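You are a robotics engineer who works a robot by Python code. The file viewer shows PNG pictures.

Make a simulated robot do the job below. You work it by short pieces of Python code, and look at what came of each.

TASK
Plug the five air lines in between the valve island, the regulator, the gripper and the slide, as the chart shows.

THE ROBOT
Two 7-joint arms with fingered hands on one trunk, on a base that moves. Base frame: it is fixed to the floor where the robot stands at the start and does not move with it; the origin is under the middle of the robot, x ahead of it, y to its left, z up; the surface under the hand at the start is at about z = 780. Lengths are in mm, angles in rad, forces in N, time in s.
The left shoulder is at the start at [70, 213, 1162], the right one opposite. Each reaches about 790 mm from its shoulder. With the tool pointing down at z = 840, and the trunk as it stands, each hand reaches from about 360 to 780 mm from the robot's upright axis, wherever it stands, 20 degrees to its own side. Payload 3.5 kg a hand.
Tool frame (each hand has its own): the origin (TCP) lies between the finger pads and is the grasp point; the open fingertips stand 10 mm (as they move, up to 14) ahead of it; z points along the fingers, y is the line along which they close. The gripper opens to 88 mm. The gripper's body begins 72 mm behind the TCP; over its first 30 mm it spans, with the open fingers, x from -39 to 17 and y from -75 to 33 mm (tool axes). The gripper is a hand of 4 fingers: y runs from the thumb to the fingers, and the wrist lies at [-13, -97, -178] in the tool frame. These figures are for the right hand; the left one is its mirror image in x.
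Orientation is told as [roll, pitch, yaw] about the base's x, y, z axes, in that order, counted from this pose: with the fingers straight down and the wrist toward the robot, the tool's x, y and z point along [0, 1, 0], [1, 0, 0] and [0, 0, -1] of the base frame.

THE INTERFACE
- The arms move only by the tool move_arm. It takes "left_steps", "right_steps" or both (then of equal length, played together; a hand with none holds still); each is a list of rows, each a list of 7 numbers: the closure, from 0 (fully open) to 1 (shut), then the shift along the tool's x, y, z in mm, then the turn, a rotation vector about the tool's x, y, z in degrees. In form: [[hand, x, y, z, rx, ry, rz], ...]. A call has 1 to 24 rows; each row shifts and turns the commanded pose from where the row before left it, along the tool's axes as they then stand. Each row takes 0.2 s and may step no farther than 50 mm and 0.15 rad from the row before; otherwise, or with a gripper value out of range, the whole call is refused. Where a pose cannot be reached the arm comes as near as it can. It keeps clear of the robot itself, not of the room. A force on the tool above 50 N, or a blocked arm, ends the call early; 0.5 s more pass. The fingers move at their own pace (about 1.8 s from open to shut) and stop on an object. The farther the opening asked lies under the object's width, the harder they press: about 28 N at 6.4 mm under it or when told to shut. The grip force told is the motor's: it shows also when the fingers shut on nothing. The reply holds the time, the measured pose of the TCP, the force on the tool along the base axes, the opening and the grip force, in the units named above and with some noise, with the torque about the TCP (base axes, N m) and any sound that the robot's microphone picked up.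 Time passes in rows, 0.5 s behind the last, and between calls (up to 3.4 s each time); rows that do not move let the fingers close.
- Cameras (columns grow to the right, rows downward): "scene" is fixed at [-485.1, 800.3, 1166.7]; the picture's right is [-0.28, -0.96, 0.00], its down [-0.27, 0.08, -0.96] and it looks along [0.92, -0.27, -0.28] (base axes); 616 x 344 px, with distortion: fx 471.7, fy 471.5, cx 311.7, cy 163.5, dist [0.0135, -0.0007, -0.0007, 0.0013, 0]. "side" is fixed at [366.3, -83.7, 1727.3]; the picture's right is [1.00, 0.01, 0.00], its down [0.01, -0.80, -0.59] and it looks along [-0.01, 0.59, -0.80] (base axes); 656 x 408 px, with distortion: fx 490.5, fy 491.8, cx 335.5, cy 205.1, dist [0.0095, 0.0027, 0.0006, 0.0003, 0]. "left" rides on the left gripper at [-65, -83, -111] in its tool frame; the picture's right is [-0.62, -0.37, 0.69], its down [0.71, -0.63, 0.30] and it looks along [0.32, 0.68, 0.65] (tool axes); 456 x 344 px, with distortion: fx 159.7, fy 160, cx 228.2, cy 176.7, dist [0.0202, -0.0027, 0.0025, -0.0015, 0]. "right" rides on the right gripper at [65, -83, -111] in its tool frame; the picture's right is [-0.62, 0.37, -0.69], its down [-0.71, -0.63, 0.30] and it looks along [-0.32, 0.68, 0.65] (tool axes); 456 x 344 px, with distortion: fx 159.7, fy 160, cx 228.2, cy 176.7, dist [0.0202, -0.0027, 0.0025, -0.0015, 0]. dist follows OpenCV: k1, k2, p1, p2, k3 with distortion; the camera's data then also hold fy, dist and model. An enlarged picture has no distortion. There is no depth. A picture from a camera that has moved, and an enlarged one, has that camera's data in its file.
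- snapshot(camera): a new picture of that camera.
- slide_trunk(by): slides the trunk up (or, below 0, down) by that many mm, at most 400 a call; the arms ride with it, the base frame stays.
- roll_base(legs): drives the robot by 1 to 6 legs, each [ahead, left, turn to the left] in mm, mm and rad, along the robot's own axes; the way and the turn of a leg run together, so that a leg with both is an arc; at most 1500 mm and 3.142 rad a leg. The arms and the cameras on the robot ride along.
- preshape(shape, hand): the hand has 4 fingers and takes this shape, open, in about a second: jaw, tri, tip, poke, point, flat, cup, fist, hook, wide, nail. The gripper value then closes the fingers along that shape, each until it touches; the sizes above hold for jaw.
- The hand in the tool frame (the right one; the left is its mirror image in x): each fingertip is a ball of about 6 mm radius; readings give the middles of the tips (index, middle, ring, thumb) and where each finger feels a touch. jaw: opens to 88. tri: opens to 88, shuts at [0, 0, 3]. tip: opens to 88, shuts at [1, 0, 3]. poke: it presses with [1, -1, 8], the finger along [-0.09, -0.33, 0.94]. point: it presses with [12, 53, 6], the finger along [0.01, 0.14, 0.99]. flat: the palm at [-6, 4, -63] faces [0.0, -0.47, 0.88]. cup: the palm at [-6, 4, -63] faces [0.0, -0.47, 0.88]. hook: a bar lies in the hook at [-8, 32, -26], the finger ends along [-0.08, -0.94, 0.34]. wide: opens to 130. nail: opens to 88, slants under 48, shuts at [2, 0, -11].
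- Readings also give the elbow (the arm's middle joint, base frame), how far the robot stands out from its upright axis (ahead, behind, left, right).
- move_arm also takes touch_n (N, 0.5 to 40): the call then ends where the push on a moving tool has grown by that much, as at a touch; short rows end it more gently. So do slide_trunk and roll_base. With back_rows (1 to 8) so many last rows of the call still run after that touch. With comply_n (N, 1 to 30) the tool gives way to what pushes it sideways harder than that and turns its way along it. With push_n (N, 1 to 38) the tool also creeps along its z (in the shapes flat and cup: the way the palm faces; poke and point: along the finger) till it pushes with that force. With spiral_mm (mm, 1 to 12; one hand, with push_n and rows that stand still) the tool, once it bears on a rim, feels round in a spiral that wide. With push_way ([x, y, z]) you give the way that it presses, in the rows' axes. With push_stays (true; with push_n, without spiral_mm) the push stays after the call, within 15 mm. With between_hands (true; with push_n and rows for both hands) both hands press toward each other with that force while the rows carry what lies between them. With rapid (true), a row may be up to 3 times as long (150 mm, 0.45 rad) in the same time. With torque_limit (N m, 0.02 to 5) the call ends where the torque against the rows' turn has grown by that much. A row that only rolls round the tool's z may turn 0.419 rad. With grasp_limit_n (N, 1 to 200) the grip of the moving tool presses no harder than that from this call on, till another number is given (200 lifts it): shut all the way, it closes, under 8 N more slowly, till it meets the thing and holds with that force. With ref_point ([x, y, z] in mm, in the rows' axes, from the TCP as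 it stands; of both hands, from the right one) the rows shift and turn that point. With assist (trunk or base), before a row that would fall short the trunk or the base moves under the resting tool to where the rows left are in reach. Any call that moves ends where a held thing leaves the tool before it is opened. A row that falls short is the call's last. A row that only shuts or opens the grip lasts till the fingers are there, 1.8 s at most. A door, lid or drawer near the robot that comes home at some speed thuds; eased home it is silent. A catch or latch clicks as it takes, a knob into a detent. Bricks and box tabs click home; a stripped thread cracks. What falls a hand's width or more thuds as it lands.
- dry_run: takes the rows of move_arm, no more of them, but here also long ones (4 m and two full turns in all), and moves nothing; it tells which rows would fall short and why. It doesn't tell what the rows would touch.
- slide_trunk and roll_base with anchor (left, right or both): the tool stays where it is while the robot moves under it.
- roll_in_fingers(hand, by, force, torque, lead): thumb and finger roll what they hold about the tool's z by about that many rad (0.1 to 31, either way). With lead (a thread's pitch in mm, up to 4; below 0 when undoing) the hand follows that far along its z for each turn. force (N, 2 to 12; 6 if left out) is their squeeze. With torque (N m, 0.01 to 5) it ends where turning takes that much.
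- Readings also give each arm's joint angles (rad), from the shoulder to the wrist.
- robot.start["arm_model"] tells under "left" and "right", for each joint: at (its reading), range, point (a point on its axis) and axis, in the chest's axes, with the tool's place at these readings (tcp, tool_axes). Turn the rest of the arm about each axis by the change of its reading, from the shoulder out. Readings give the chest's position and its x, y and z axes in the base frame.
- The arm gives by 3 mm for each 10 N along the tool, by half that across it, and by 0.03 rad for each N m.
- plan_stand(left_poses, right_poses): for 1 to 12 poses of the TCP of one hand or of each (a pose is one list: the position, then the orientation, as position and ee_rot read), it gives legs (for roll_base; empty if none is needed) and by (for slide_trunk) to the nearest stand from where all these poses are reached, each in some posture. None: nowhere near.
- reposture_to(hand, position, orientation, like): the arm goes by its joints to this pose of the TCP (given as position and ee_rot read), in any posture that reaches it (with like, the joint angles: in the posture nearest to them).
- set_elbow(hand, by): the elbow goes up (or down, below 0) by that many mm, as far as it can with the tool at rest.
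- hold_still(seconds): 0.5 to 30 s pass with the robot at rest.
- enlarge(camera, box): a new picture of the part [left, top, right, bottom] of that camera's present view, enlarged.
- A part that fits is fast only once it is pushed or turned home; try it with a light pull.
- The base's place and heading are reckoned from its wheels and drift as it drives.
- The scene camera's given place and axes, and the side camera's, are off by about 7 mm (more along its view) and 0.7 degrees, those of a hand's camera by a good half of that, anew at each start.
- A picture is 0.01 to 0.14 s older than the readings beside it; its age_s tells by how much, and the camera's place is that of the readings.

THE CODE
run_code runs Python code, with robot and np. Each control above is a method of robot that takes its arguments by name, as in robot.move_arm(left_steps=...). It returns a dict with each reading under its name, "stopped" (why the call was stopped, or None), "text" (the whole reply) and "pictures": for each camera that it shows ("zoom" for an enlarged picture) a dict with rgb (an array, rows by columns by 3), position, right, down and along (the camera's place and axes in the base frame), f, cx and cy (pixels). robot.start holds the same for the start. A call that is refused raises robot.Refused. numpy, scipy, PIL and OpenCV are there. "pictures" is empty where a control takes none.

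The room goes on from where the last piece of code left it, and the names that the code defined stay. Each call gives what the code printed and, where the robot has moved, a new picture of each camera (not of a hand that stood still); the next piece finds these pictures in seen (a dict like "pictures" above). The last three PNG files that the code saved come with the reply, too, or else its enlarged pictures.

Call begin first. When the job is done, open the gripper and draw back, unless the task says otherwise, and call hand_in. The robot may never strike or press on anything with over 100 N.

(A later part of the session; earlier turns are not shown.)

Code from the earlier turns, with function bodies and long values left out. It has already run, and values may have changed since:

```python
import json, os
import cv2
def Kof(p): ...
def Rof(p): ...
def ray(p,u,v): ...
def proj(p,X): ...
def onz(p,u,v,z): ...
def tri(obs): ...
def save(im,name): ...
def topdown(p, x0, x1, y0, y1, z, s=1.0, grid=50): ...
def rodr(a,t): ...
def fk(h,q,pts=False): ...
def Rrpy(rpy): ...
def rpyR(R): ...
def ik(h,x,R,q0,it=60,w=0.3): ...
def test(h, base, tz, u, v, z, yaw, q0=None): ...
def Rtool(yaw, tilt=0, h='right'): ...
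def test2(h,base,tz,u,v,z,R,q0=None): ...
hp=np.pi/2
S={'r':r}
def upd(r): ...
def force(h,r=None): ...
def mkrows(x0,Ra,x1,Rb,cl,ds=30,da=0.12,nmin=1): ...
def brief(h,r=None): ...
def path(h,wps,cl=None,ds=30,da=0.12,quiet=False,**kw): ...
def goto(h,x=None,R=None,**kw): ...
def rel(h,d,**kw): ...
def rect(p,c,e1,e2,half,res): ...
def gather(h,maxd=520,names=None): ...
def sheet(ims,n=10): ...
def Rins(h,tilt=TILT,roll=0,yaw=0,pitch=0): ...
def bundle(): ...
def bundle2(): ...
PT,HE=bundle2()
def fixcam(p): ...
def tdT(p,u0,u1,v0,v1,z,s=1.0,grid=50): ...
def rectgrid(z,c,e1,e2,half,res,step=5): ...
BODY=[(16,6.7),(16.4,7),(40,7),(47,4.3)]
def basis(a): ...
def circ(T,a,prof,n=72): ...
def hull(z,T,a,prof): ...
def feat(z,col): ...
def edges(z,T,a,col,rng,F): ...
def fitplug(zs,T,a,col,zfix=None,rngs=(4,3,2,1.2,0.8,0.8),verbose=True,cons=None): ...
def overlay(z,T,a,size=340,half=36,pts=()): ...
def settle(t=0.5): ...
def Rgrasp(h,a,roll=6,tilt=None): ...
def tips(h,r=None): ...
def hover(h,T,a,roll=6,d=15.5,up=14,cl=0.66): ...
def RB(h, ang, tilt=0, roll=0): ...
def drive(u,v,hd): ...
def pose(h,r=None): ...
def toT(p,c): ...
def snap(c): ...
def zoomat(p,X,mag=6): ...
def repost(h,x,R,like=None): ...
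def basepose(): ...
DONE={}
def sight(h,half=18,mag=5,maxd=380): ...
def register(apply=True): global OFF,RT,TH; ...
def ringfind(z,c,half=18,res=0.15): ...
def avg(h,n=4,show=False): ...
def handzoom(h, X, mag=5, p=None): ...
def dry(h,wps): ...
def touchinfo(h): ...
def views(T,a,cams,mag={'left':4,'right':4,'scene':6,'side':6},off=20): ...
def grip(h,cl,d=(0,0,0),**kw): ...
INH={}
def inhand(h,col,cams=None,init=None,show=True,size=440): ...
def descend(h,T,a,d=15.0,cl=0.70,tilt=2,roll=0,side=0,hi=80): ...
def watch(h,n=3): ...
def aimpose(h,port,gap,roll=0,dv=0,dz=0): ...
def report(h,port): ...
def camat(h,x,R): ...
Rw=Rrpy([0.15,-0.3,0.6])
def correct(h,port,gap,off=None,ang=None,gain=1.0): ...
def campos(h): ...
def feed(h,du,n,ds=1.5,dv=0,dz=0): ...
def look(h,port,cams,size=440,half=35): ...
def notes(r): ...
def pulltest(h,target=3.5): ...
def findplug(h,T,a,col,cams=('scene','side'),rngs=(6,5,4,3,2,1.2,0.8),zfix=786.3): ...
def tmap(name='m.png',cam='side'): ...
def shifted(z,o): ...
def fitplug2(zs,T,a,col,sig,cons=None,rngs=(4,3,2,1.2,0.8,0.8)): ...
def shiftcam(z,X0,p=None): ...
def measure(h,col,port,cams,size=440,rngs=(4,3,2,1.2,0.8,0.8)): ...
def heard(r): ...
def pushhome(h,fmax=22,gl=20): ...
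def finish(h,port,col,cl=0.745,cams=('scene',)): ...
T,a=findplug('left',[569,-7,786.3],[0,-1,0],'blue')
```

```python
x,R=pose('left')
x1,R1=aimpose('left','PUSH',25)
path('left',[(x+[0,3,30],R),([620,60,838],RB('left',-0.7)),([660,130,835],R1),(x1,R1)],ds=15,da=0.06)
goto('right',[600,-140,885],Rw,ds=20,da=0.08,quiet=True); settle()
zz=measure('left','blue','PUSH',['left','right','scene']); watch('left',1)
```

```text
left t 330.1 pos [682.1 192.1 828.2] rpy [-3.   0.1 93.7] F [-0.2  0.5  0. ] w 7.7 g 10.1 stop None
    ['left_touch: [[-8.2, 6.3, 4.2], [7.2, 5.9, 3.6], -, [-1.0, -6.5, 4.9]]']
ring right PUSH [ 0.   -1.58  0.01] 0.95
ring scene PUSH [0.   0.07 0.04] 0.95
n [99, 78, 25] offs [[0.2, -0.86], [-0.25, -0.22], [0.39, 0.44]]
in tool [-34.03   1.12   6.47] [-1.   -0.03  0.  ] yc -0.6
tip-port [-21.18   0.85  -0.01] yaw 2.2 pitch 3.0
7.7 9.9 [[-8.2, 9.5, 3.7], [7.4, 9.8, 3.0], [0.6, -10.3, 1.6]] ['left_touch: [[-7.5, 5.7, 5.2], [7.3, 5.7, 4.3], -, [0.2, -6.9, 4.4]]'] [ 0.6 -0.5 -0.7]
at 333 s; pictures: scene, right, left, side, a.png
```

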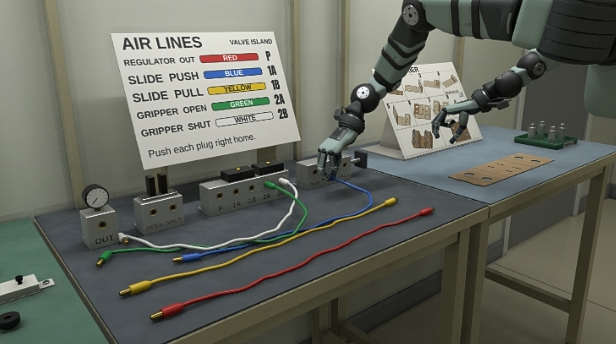

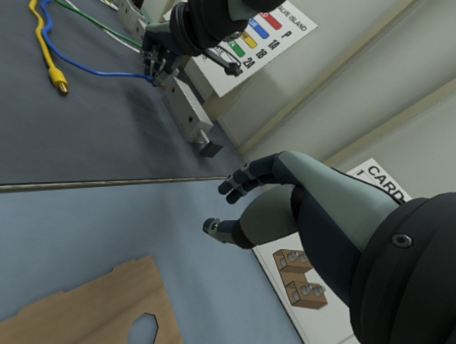

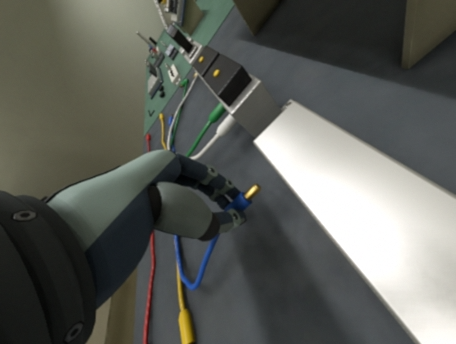

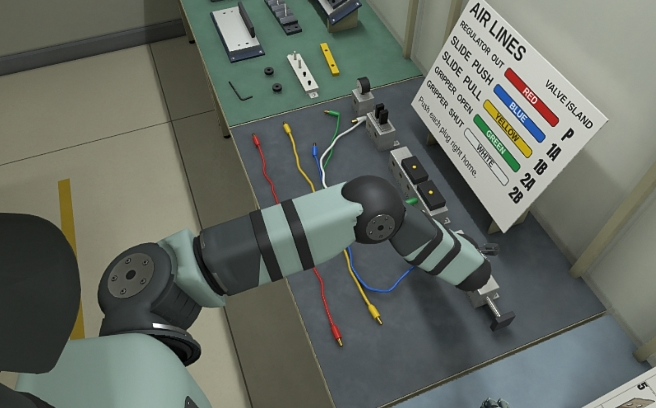

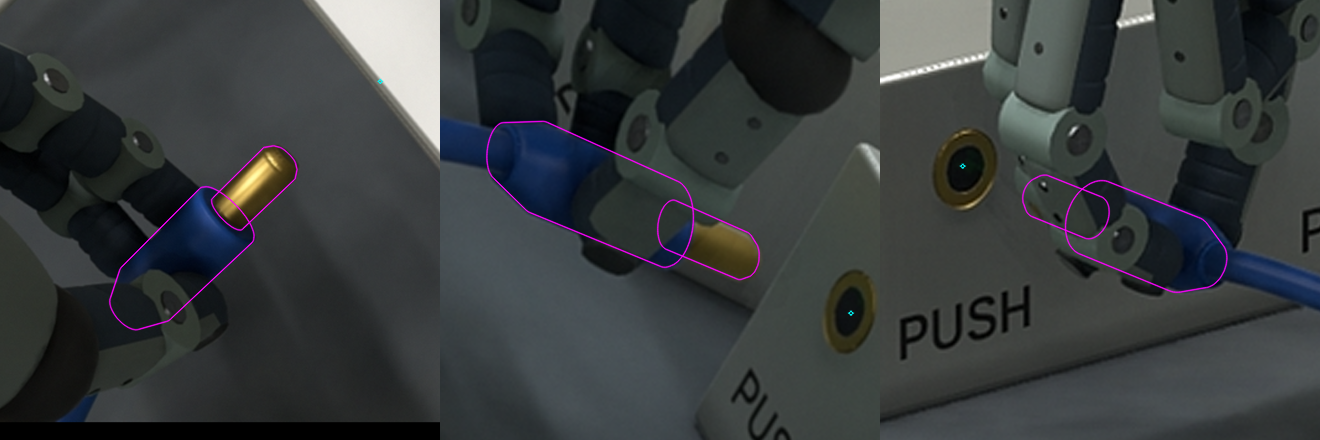

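```python
correct('left','PUSH',6); settle()
C0=campos('left')
r=feed('left',14,3); watch('left',1)
look('left','PUSH',['left','right','scene']); os.replace('a.png','b.png')
if (campos('left')-C0)[0]>9.5:
    print(pushhome('left',gl=19)); look('left','PUSH',['left','right','scene'])
```

```text
left t 334.3 pos [696.9 193.1 830.4] rpy [ 0.   0.  92.1] F [ 0.6 -1.4 -1. ] w 7.7 g 10.0 stop None
    ['left_touch: [[-7.9, 5.2, 4.8], [8.3, 5.8, 4.6], -, [0.0, -7.7, 4.1]]']
left t 337.6 pos [709.4 191.9 829.3] rpy [-0.1  0.  92.1] F [-0.7  0.7  0. ] w 6.1 g 10.1 stop stopped in row 10 (left hand): the force on the tool changed by as much as was asked; the commanded pose now lies on the row's line, as far along as the tool got
    ['left_touch: [[-8.1, 6.5, 4.7], [7.1, 5.6, 4.0], -, [-0.9, -7.7, 4.9]]']
moved [12.07  1.34  1.  ] []
6.1 9.5 [[-8.2, 9.5, 3.7], [7.4, 9.8, 3.0], [-0.8, -11.1, 3.5]] ['left_touch: [[-7.5, 5.5, 5.0], [6.8, 6.1, 3.9], -, [-1.3, -7.1, 4.3]]'] [-0.7  0.6 -0.1]
left t 340.6 pos [713.6 195.1 829.3] rpy [-0.1 -0.2 92.3] F [-3.   2.6  0. ] w 5.8 g 19.3 stop None
    ['left_touch: [[-10.2, 6.3, 4.2], [7.3, 5.8, 4.5], -, [-0.4, -6.0, 3.5]]']
[[-9.8, 9.0, 4.4], [8.0, 10.1, 3.3], [20.6, -4.4, -55.2], [0.6, -9.9, 2.0]] ['left_touch: [[-10.2, 6.3, 4.2], [7.3, 5.8, 4.5], -, [-0.4, -6.0, 3.5]]']
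0 [-4.   0.3  0.8] [ 5.8 -0.8 -0.4] 5.9 []
1 [-4.5  0.9  1.9] [ 6.3 -0.3 -0.5] 5.8 []
2 [-7.8  2.9  0.1] [5.8 0.6 0. ] 5.0 []
3 [-6.4  0.9  2.7] [9.5 0.8 0.9] 5.4 []
4 [-10.2   1.2   2.4] [ 9.7  0.4 -0.2] 4.3 []
5 [-9.8 -0.3  1.7] [11.3  0.4  1.5] 4.3 []
6 [-13.1   0.8   1.4] [11.9  1.1 -1.1] 4.9 []
7 [-13.5   0.2   3. ] [12.7  0.1  1.5] 4.9 []
8 [-10.7   1.1   1. ] [14.5 -0.7  1.3] 4.9 ['heard: snap']
['heard: snap']
at 351 s; pictures: scene, left, side, b.png, a.png
```

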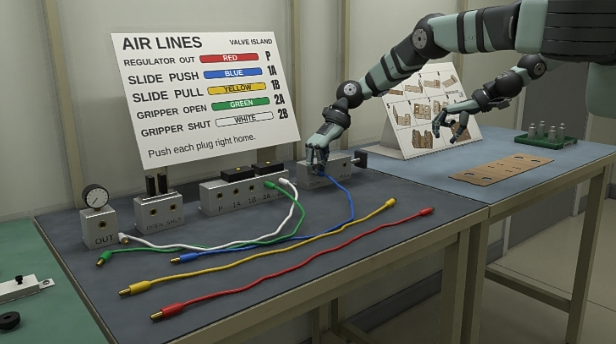

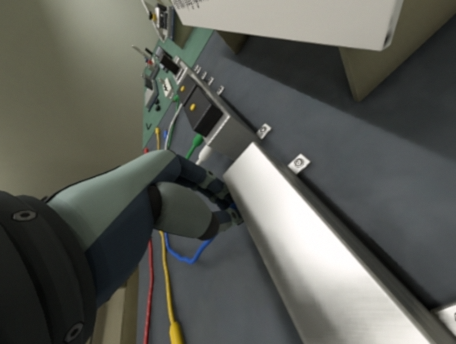

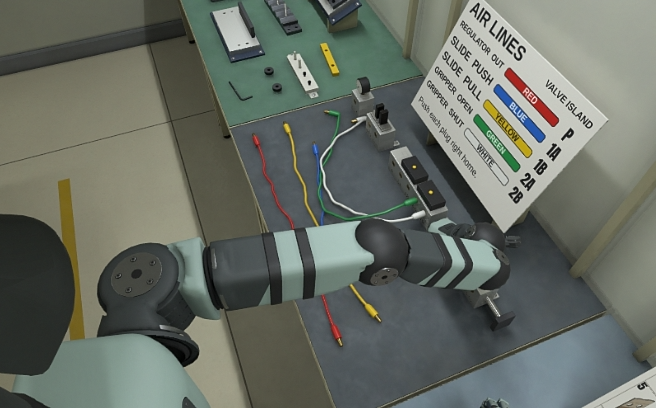

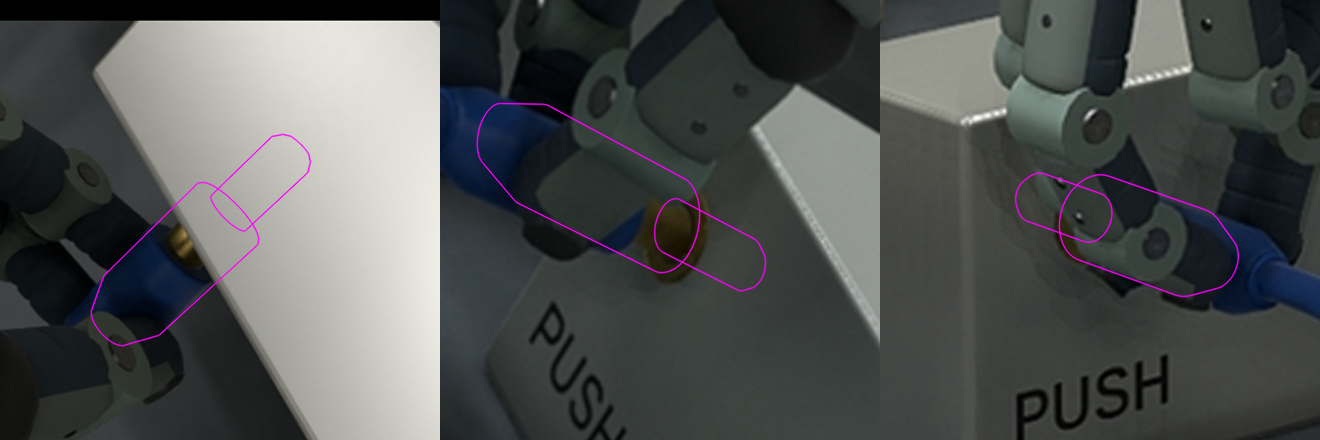

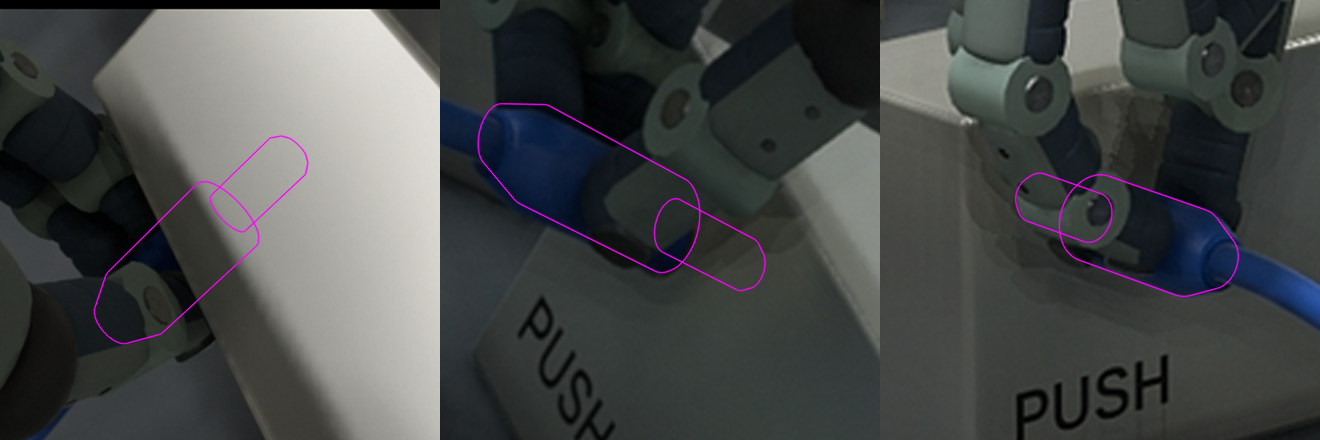

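```python
finish('left','PUSH','blue',cams=('right','scene'))
rel('right',[-40,-80,50],ds=20,quiet=True)
path('left',[([620,190,890],RB('left',-0.7)),([530,185,870],RB('left',-hp))],ds=25,da=0.1,cl=0.7); settle()
T,a=findplug('left',[545,105,786.3],[0.2,-1,0],'yellow',rngs=(10,8,6,5,4,3,2,1.2,0.8))
dry('left',[([540,135,791],RB('left',-hp)),([600,100,840],RB('left',-0.7)),([680,95,828],RB('left',0.08)),([725,95,828],RB('left',0.08))])
```

```text
pull [-3.3  0.8  0.8] [723.4 194.4 831.7]
pull [ 1.1 -0.2 -0.1] [722.2 194.3 831.5]
pull [ 2.5 -0.7  0.4] [719.2 194.3 831.6]
pull [ 2.4 -0.3  0. ] [718.9 194.1 831.6]
pull [ 4.5 -0.2 -0.4] [719.2 194.1 831.7]
left t 359.7 pos [719.5 192.9 833. ] rpy [-0.2  0.  92.1] F [0.3 0.3 0.2] w 23.4 g 0.1 stop None
[[-7.6, 17.0, 3.4], [6.5, 18.0, 3.2], [20.5, -6.4, -46.6], [0.2, -17.9, 3.3]] []
[]
[]
left t 362.3 pos [702.2 194.1 895.1] rpy [-0.2  0.  92.1] F [ 0.5 -0.8 -0.3] w 23.4 g 0.0 stop None
[]
left t 367.9 pos [530.4 185.7 869.2] rpy [ 0.1  0.1 -0.1] F [ 0.2 -0.6  0. ] w 26.2 g 0.0 stop None
tip [545.45 112.99 786.6 ] yaw -73.5 pitch -0.7 n [135] med 0.22
tip [545.8  112.25 786.07] yaw -73.6 pitch -0.3 n [78, 142] med 0.21
every row is in reach
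at 368 s; pictures: scene, right, left, side, b.png, a.png
```

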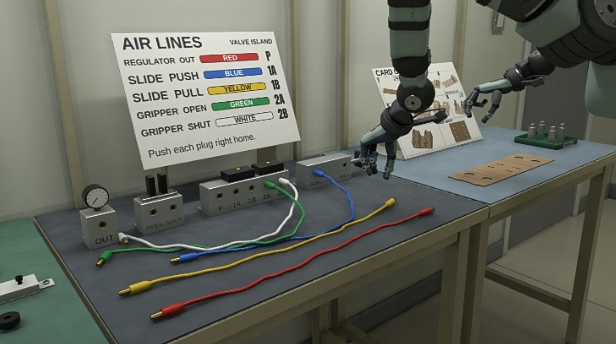

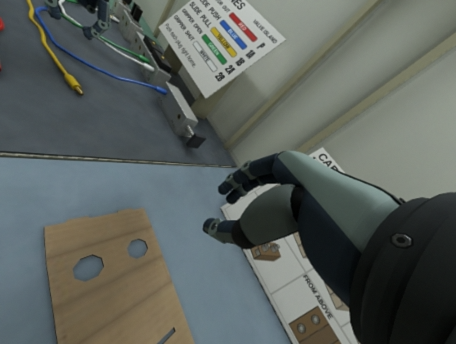

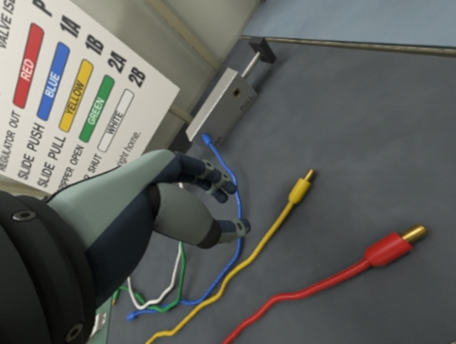

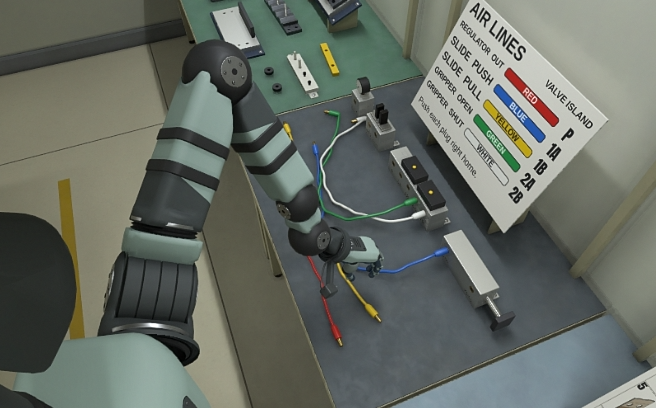

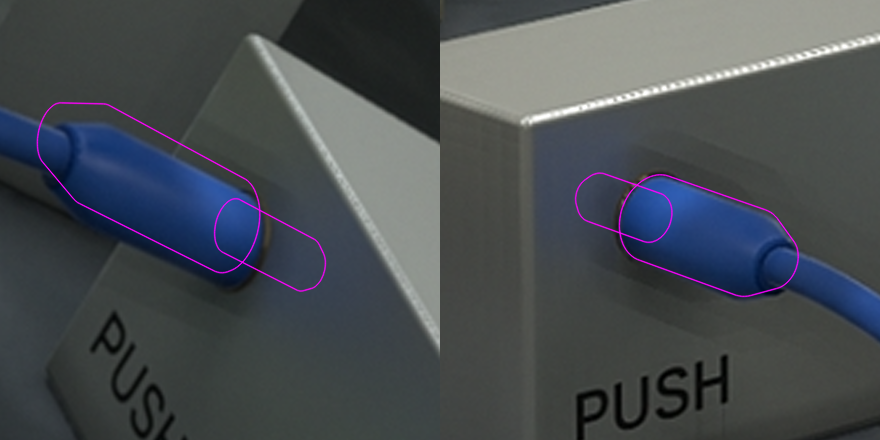

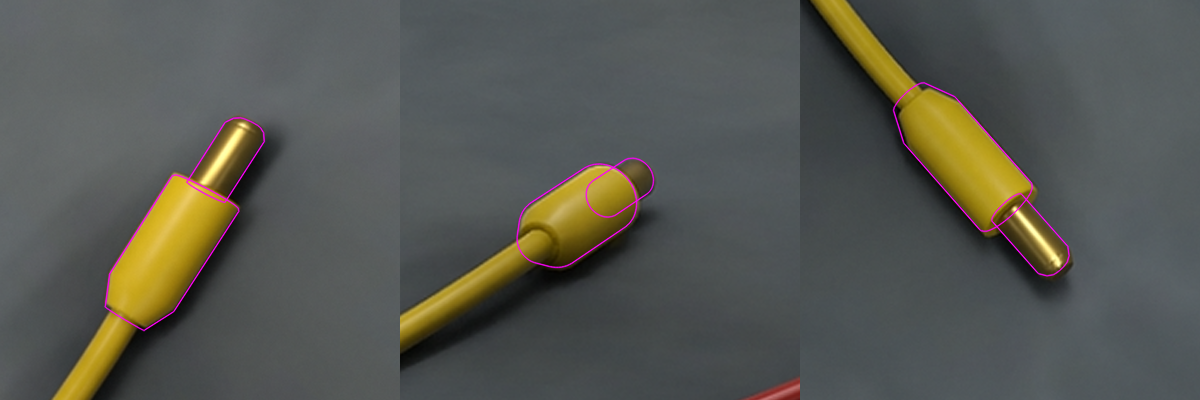

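```python
T=T+[0.2,-0.35,0]
descend('left',T,a,d=15,hi=70)
grip('left',1.0,grasp_limit_n=10)
rel('left',[0,0,12],ds=4,quiet=True); watch('left',1)
INH.pop('left',None); inhand('left','yellow',['left','scene','side'])
```

```text
left t 377.9 pos [537.5 143.6 789.7] rpy [-1.9 -0.3 16.5] F [ 1.  -0.4  0.1] w 27.2 g 0.0 stop stopped in row 15 (left hand): the force on the tool changed by as much as was asked; the commanded pose now lies on the row's line, as far along as the tool got
aim [536.8 142.5 791. ]
[[558.3 141.7 786.2]
 [553.8 155.9 786.6]
 [524.9 162.9 835.5]
 [517.8 138.3 787.7]]
left t 379.6 pos [537.4 143.6 789.6] rpy [-1.9 -0.3 16.5] F [ 1.4 -0.5 -0.4] w 9.9 g 10.1 stop None
    ['left_touch: [[-6.8, 6.7, 3.2], [6.9, 6.0, 2.1], -, [1.0, -6.4, 2.9]]']
[[-6.6, 10.0, 2.9], [7.7, 10.5, 2.9], [20.9, -5.4, -50.8], [0.6, -11.0, 1.8]] ['left_touch: [[-6.8, 6.7, 3.2], [6.9, 6.0, 2.1], -, [1.0, -6.4, 2.9]]']
9.9 10.1 [[-6.6, 10.0, 2.9], [7.7, 10.5, 2.9], [0.6, -11.0, 1.8]] ['left_touch: [[-6.6, 6.9, 2.2], [7.0, 5.8, 2.2], -, [0.4, -7.6, 4.0]]'] [-0.2 -0.5  0.2]
tip [546.24 112.37 797.27] yaw -72.1 pitch -1.6 n [101, 49, 96] med 0.17
in tool [-32.81   1.33   5.58] [-0.998  0.024  0.063] yc -0.38
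at 381 s; pictures: scene, left, side, a.png
```

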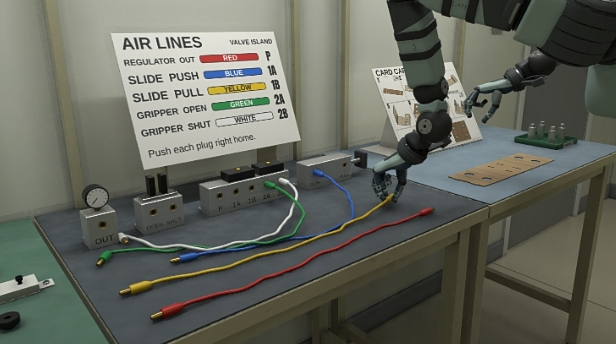

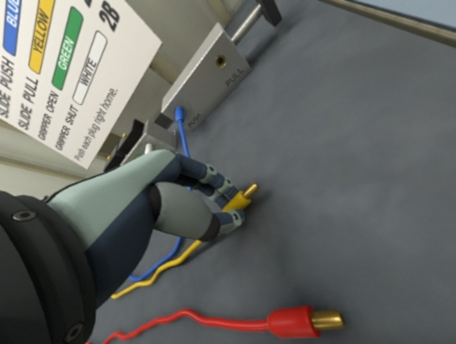

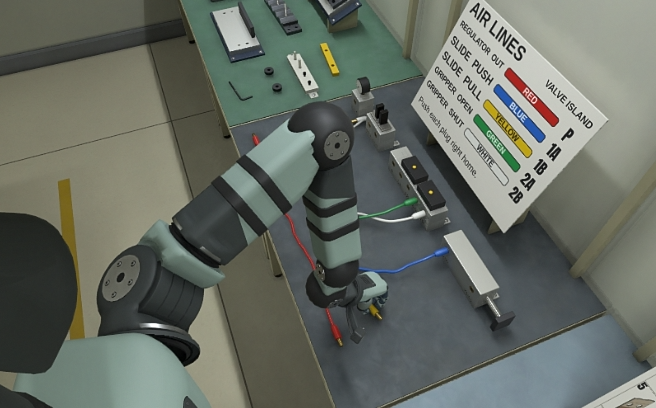

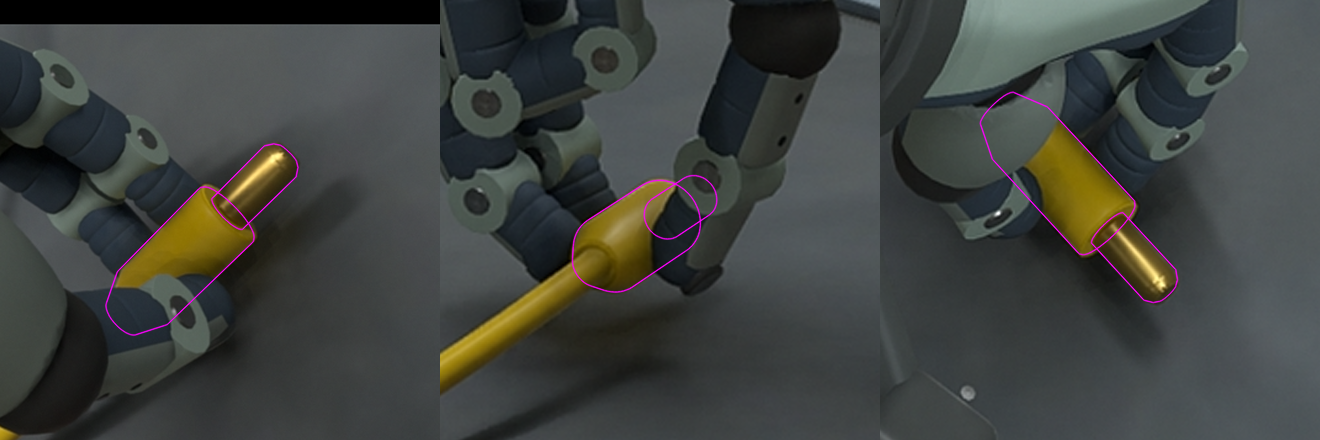

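```python
x,R=pose('left')
x1,R1=aimpose('left','PULL',25)
path('left',[(x+[5,-10,25],R),([570,50,835],RB('left',-0.8)),([630,70,835],R1),(x1,R1)],ds=15,da=0.06)
goto('right',[590,-210,890],Rw,ds=20,da=0.08,quiet=True); settle()
zz=measure('left','yellow','PULL',['left','right','scene']); watch('left',1)
```

```text
left t 388.2 pos [681.8  92.3 824.9] rpy [-3.2 -0.2 88.4] F [-0.2  0.4  0.4] w 8.6 g 9.9 stop None
    ['left_touch: [[-8.1, 6.1, 2.5], [7.4, 6.1, 1.1], -, [-0.6, -8.3, 3.2]]']
ring right PULL [ 0.   -1.54 -1.36] 0.95
ring scene PULL [0.   0.04 0.05] 0.95
n [101, 86, 31] offs [[0.31, -0.07], [-0.05, -0.13], [-0.09, 0.47]]
in tool [-32.39   1.66   2.68] [-1.     0.026 -0.006] yc -0.9
tip-port [-23.16  -1.61   0.16] yaw -0.2 pitch 3.5
9.0 9.9 [[-7.7, 9.8, 3.2], [7.1, 9.9, 2.7], [-0.6, -12.4, 2.1]] ['left_touch: [[-7.5, 5.8, 1.4], [7.9, 6.6, 1.8], -, [-2.0, -7.3, 2.6]]'] [-0.5  0.8 -0.5]
at 391 s; pictures: scene, right, left, side, a.png
```

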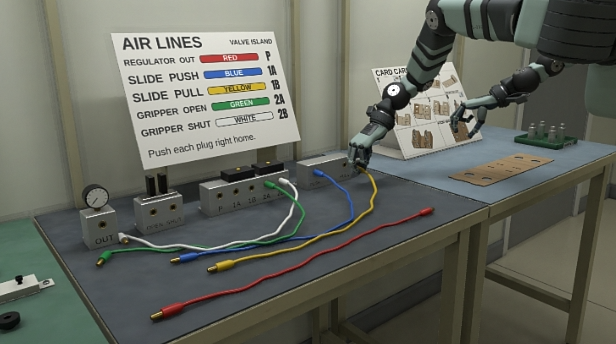

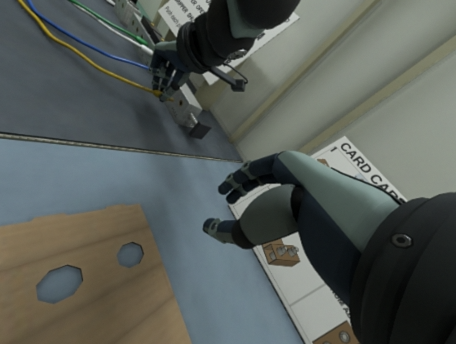

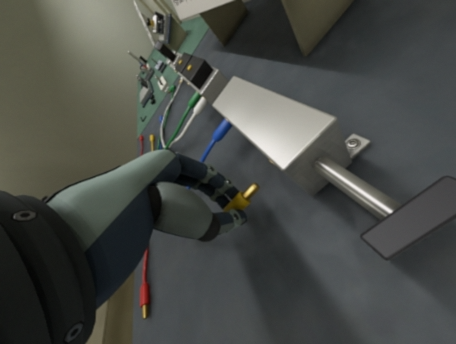

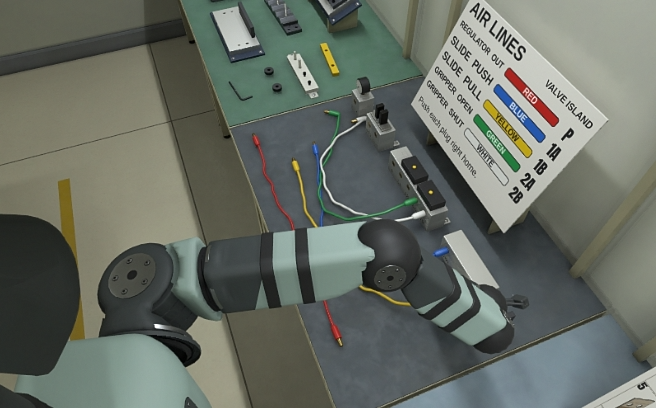

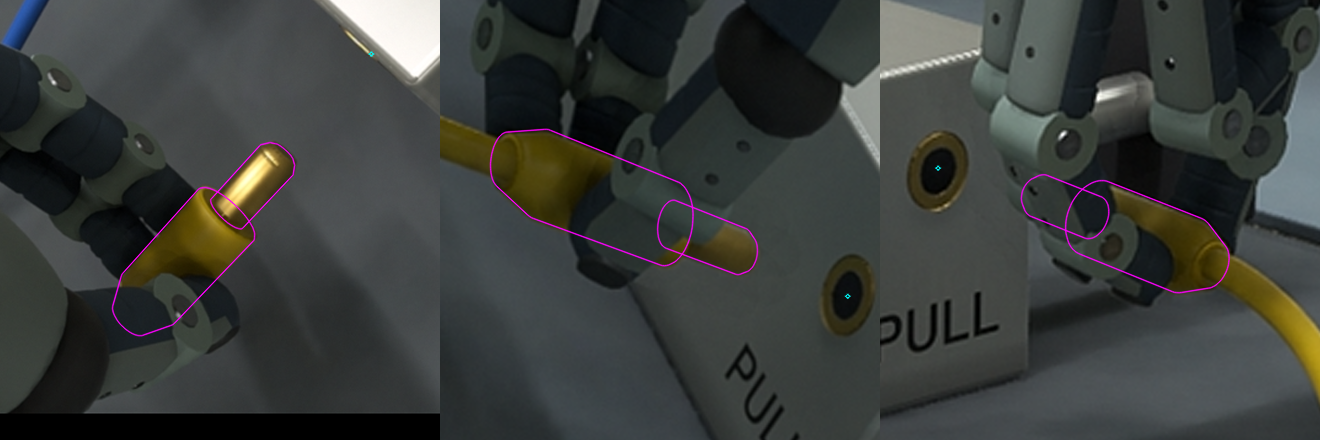

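```python
def insert(h,port,cams,gl=19):
    correct(h,port,6); settle(); c0=campos(h)
    r=feed(h,14,3); watch(h,1); d=(campos(h)-c0)[0]
    look(h,port,cams); os.replace('a.png','b.png')
    if d>9.5:
        s=pushhome(h,gl=gl); print(s); look(h,port,cams); return s
insert('left','PULL',['left','right','scene'])
```

```text
left t 392.0 pos [698.   94.9 827.6] rpy [ 0.5  0.1 88.7] F [-0.1 -0.2 -0.7] w 9.0 g 9.9 stop None
    ['left_touch: [[-7.6, 6.3, 1.6], [7.2, 5.7, 2.4], -, [-0.9, -7.2, 2.8]]']
left t 395.0 pos [710.1  95.3 827.2] rpy [ 0.4  0.1 88.7] F [-2.4  0.5 -0.2] w 9.9 g 9.6 stop stopped in row 10 (left hand): the force on the tool changed by as much as was asked; the commanded pose now lies on the row's line, as far along as the tool got
    ['left_touch: [[-8.2, 5.7, 2.0], [8.3, 5.6, 1.6], -, [-1.1, -7.5, 2.9]]']
moved [12.36 -0.97  0.  ] []
9.9 9.8 [[-7.6, 9.3, 3.3], [7.8, 10.2, 2.7], [-0.8, -11.1, 2.5]] ['left_touch: [[-8.2, 6.0, 1.5], [8.2, 6.1, 1.9], -, [-0.5, -6.4, 3.0]]'] [-1.8  0.6 -0.8]
left t 397.7 pos [714.4  94.6 827.1] rpy [ 0.3  0.1 88.8] F [-2.8  0.4  0. ] w 9.0 g 19.0 stop None
    ['left_touch: [[-7.9, 6.2, 2.1], [7.4, 6.4, 1.7], -, [0.3, -7.3, 2.5]]']
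[[-6.6, 9.6, 3.4], [8.6, 9.0, 3.4], [20.8, -2.9, -55.3], [-0.3, -10.7, 1.8]] ['left_touch: [[-7.9, 6.2, 2.1], [7.4, 6.4, 1.7], -, [0.3, -7.3, 2.5]]']
0 [-4.2 -0.1 -0.2] [ 5.   1.  -0.3] 8.9 []
1 [-5.3  0.6 -0.5] [ 6.8  1.3 -0.5] 8.9 []
2 [-7.   0.7  1.3] [ 6.8  1.4 -1.3] 8.9 []
3 [-9.1  1.4  0.5] [ 8.4  1.  -1.4] 8.6 []
4 [-10.3   1.5  -0.6] [ 9.9  2.6 -1.3] 8.6 []
5 [-12.    0.9  -0.7] [ 9.9  2.4 -2.2] 8.9 []
6 [-9.7  0.3  0.6] [12.3  2.  -1.5] 8.9 ['heard: snap']
['heard: snap']
at 405 s; pictures: scene, left, side, b.png, a.png
```

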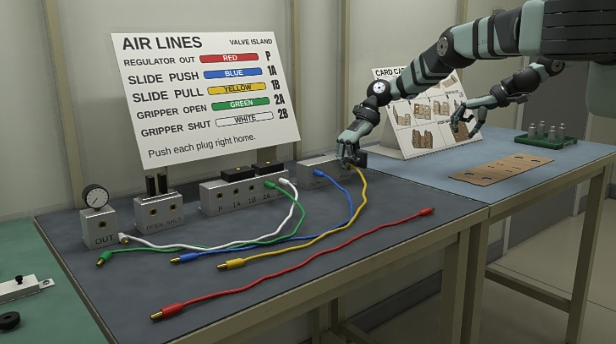

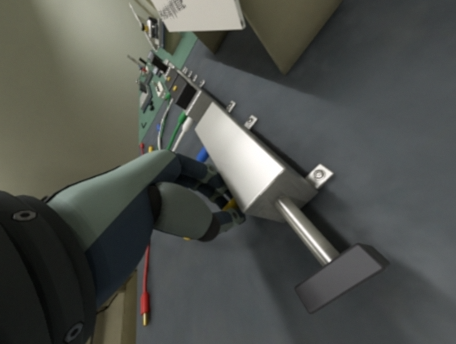

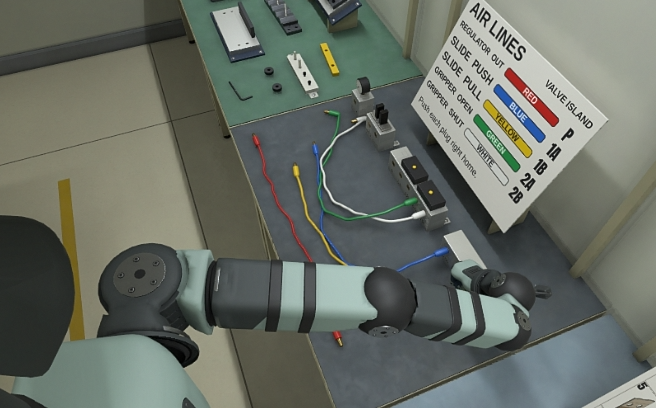

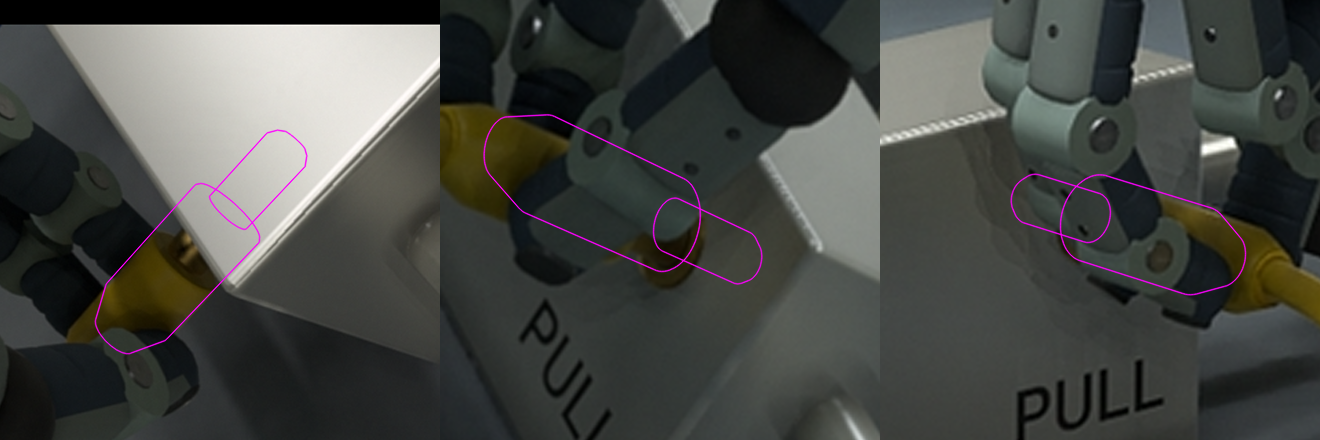

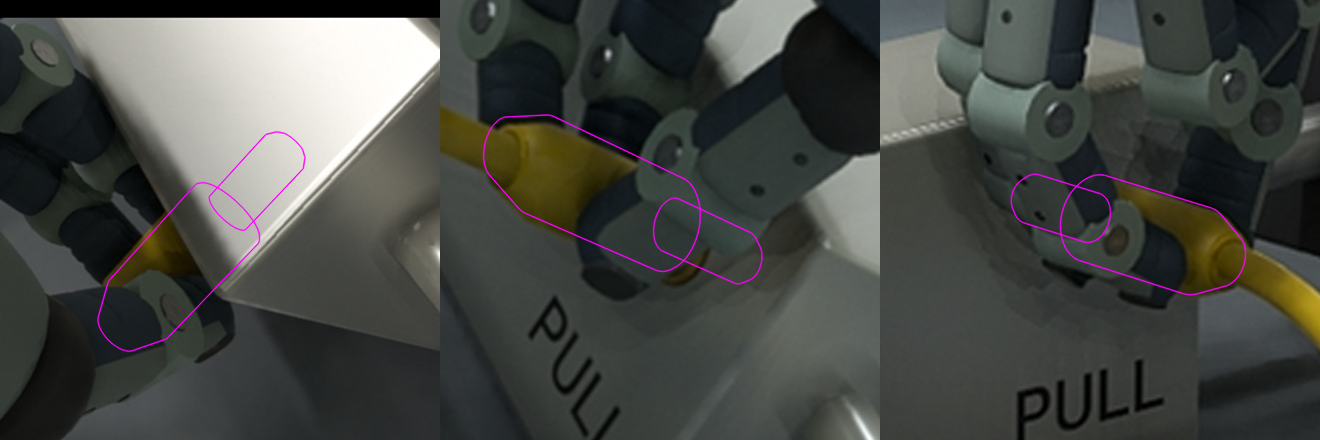

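```python
finish('left','PULL','yellow',cams=('right','scene'))
goto('right',[440,-420,1000],Rtool(-0.1,0,'right'),quiet=True)
path('left',[([640,130,930],RB('left',-0.5)),([560,190,990],RB('left',-0.6))],ds=25,da=0.1,cl=0.7); settle()
p=snap('left'); pc=snap('scene')['position']; print(pc,proj(p,pc),(pc-p['position'])@p['along'],proj(p,[pc[0],pc[1],0]))
tmap()
```

```text
pull [-3.9 -0.5  0.1] [719.5  94.1 827.3]
pull [ 2.2 -2.5  0.4] [718.7  94.1 827.9]
pull [ 4.3 -1.4 -0.3] [718.8  94.  828.1]
left t 411.8 pos [716.2  94.2 827.6] rpy [ 0.4  0.  88.7] F [ 0.6 -0.9  1. ] w 23.1 g 0.1 stop None
[[-7.4, 17.3, 3.9], [7.9, 17.4, 2.5], [20.7, -5.5, -47.0], [-0.4, -18.1, 1.5]] []
[]
[]
left t 415.0 pos [700.6  96.1 892.1] rpy [ 0.2  0.  88.8] F [ 0.9  0.9 -0.3] w 23.1 g 0.0 stop None
[]
left t 420.1 pos [560.  192.2 989.2] rpy [ 0.1  0.1 55.8] F [-1.   0.2  0.2] w 26.5 g 0.0 stop None
[-129.024  906.066 1170.315] [[-51.117 365.691]] 481.48115411024213 [[228.93  293.324]]
at 421 s; pictures: scene, right, left, side, b.png, m.png
```

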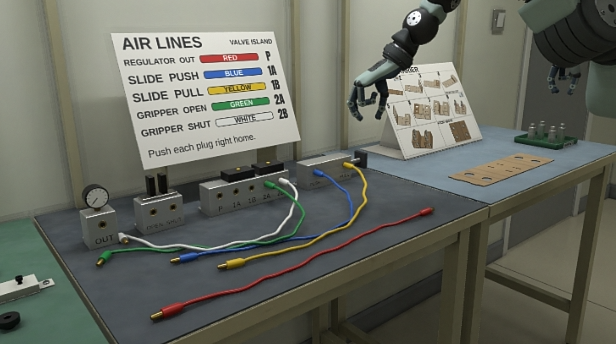

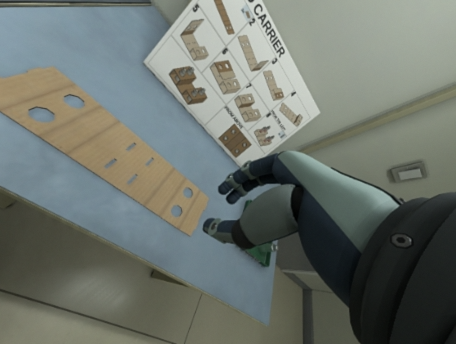

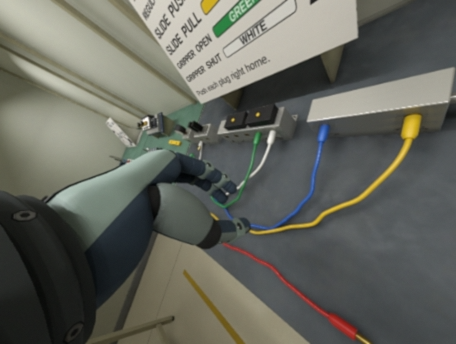

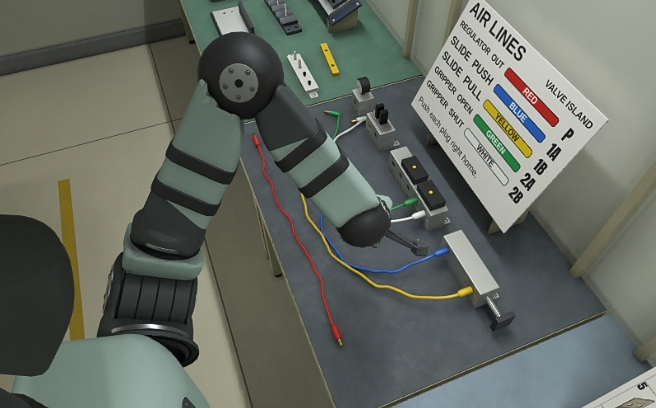

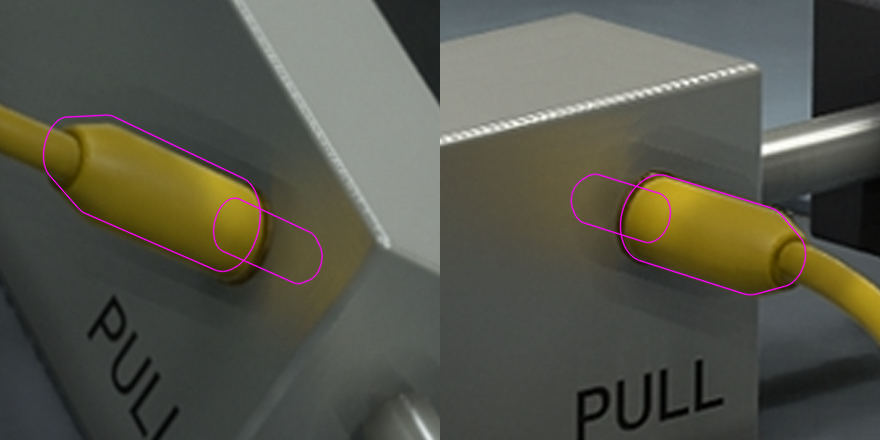

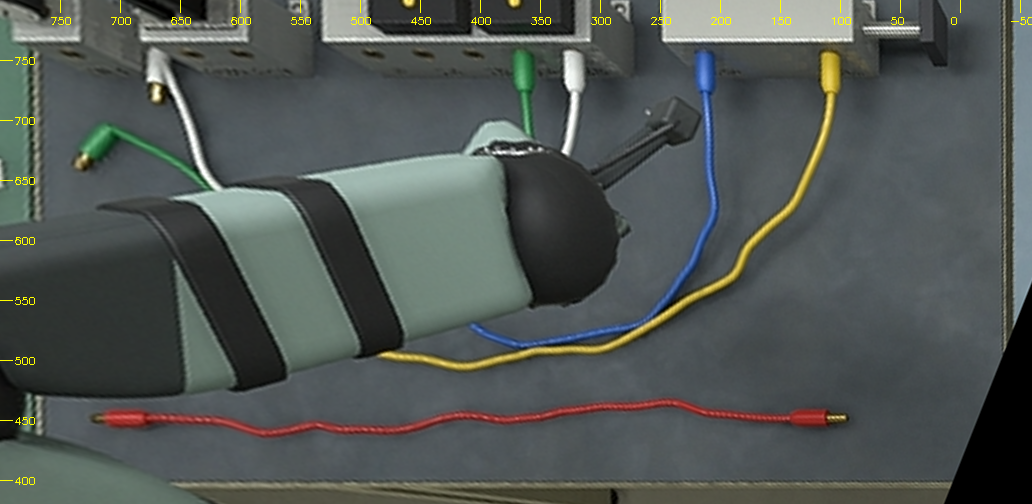

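```python
x=np.array([560,200,990.]); b=basepose()
for rpy in [[0,-0.5,1.6],[0,-0.6,1.8],[-0.3,-0.6,1.5],[0,-0.7,2.0],[0.3,-0.6,1.8]]:
    R=Rrpy(rpy); p=camat('left',x,R); q,e,m,P=test2('left',b,0,*x,R,S['r']['left_joint angles']); print(rpy,proj(p,pc).round(),proj(p,[pc[0],pc[1],0]).round(),round(e),round(m,2))
x=np.array([470,-250,1000.])
for rpy in [[0,0,0.9],[0,-0.5,0.9],[0,-0.6,1.3],[0.3,-0.6,1.3]]:
    R=Rrpy(rpy); p=camat('right',x,R); q,e,m,P=test2('right',b,0,*x,R,S['r']['right_joint angles']); print(rpy,proj(p,pc).round(),proj(p,[pc[0],pc[1],0]).round(),round(e),round(m,2))
```

```text
[0, -0.5, 1.6] [[139. 194.]] [[276. 275.]] 0 0.2
[0, -0.6, 1.8] [[172. 175.]] [[297. 267.]] 0 0.09
[-0.3, -0.6, 1.5] [[ 89. 210.]] [[227. 340.]] 0 0.17
[0, -0.7, 2.0] [[202. 160.]] [[325. 263.]] 17 0.0
[0.3, -0.6, 1.8] [[199. 169.]] [[344. 237.]] 3 0.0
[0, 0, 0.9] [[9.368e+07 2.638e+08]] [[-33.  -1.]] 0 0.41
[0, -0.5, 0.9] [[1055. 1734.]] [[-228.   43.]] 0 0.27
[0, -0.6, 1.3] [[114. -56.]] [[-30. 118.]] 0 0.57
[0.3, -0.6, 1.3] [[128.  30.]] [[ 51. 184.]] 0 0.82
at 421 s; pictures: none, as the robot has not moved
```

```python
goto('right',[470,-250,1000],Rrpy([0.3,-0.6,1.3]),ds=25,da=0.1); settle()
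p=snap('right'); im=p['rgb'].copy()
for X in [pc,[pc[0],pc[1],0],[72,870,0]]: cv2.circle(im,tuple(proj(p,X)[0].astype(int).tolist()),6,(255,0,255),1)
save(cv2.resize(im,None,fx=2,fy=2),'a.png')
```

```text
right t 424.3 pos [ 472.2 -250.2 1000.1] rpy [ 17.2 -34.3  74.6] F [-0.3 -0.3  0.1] w 25.0 g 0.1 stop None
at 425 s; pictures: scene, right, side, a.png
```

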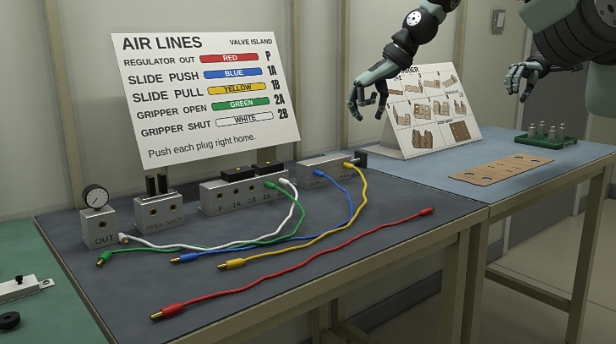

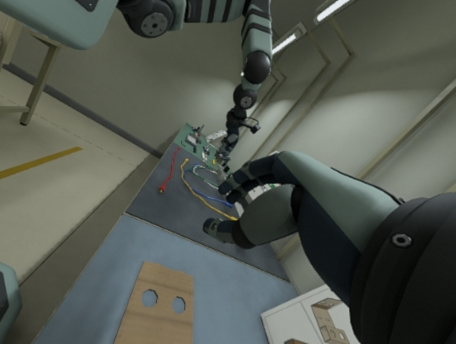

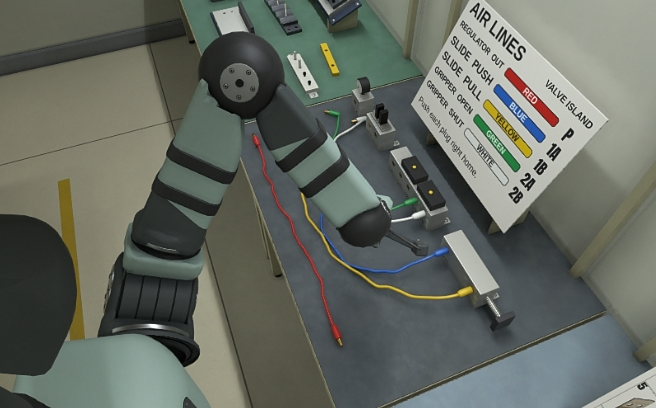

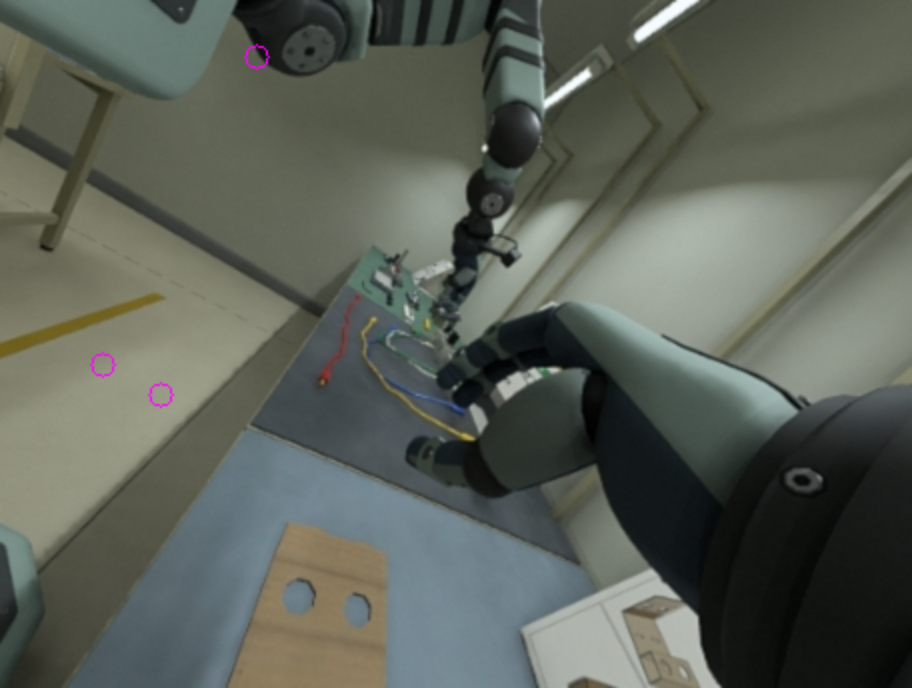

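```python
b=basepose(); Rb=rodr([0,0,1],b[2])
def relb(a,l,z): return np.array([b[0],b[1],0])+Rb@np.array([a,l,z])
goto('right',relb(450,-330,1010),Rtool(b[2],0,'right'),ds=25,da=0.1)
goto('left',relb(450,330,1010),Rtool(b[2],0,'left'),ds=25,da=0.1)
r=upd(robot.roll_base(legs=[[0,0,float(-b[2])],[-10,600,0]])); print(basepose(),r['stopped'])
b=basepose(); d=rodr([0,0,1],-b[2])@np.array([68-b[0],870-b[1],0])
r=upd(robot.roll_base(legs=[[float(d[0]),float(d[1]),0]],touch_n=15)); print(basepose(),r['stopped'])
```

```text
right t 429.4 pos [ 425.4 -502.9 1010.4] rpy [  0.1   0.1 -14.3] F [ 0.9  0.5 -0.1] w 25.0 g 0.0 stop None
left t 432.5 pos [ 592.   137.  1012.7] rpy [  0.1  -0.1 -14.9] F [-0.6  0.3  0.7] w 26.5 g 0.0 stop None
[ 56.495 518.489   0.021] None
[ 64.879 856.442   0.032] None
at 444 s; pictures: scene, right, left, side
```

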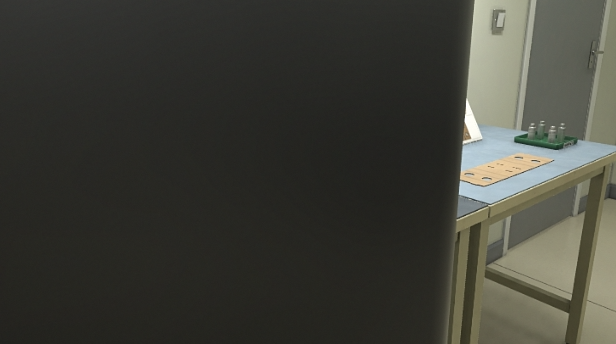

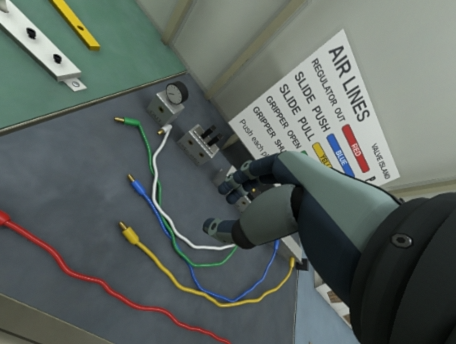

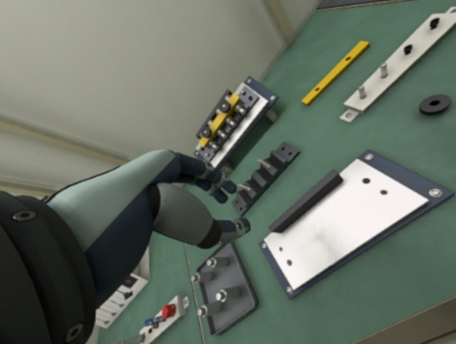

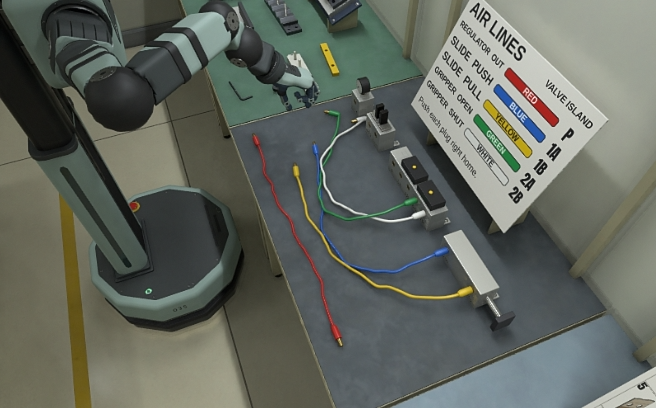

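```python
r=upd(robot.roll_base(legs=[[0,0,0.21]])); print(basepose(),r['stopped'])
goto('right',[580,560,930],Rrpy([0,-0.3,0.1]),ds=25,da=0.1,cl=0.7); settle()
def portover(h):
    p=snap(h); im=cv2.resize(p['rgb'],None,fx=2.5,fy=2.5,interpolation=cv2.INTER_CUBIC)
    for k in PT: cv2.circle(im,tuple((proj(p,PT[k])[0]*2.5+0.75).astype(int).tolist()),2,(255,0,255),-1)
    save(im,'a.png'); return p
p=portover('right')
REG=[]; sight('right',half=30,mag=3.5)
```

```text
[ 63.499 852.57    0.242] None
right t 447.1 pos [580.7 560.  930.8] rpy [ -0.2 -17.2   5.7] F [-0.2 -0.5 -0.2] w 25.0 g 0.1 stop None
right [('OUT', 0.93, [0.9, -8.0]), ('OPEN', 0.93, [-3.1, -5.3]), ('SHUT', 0.92, [-4.1, -4.3]), ('P', 0.91, [-4.5, -1.4])]
at 448 s; pictures: scene, right, left, side, a.png
```

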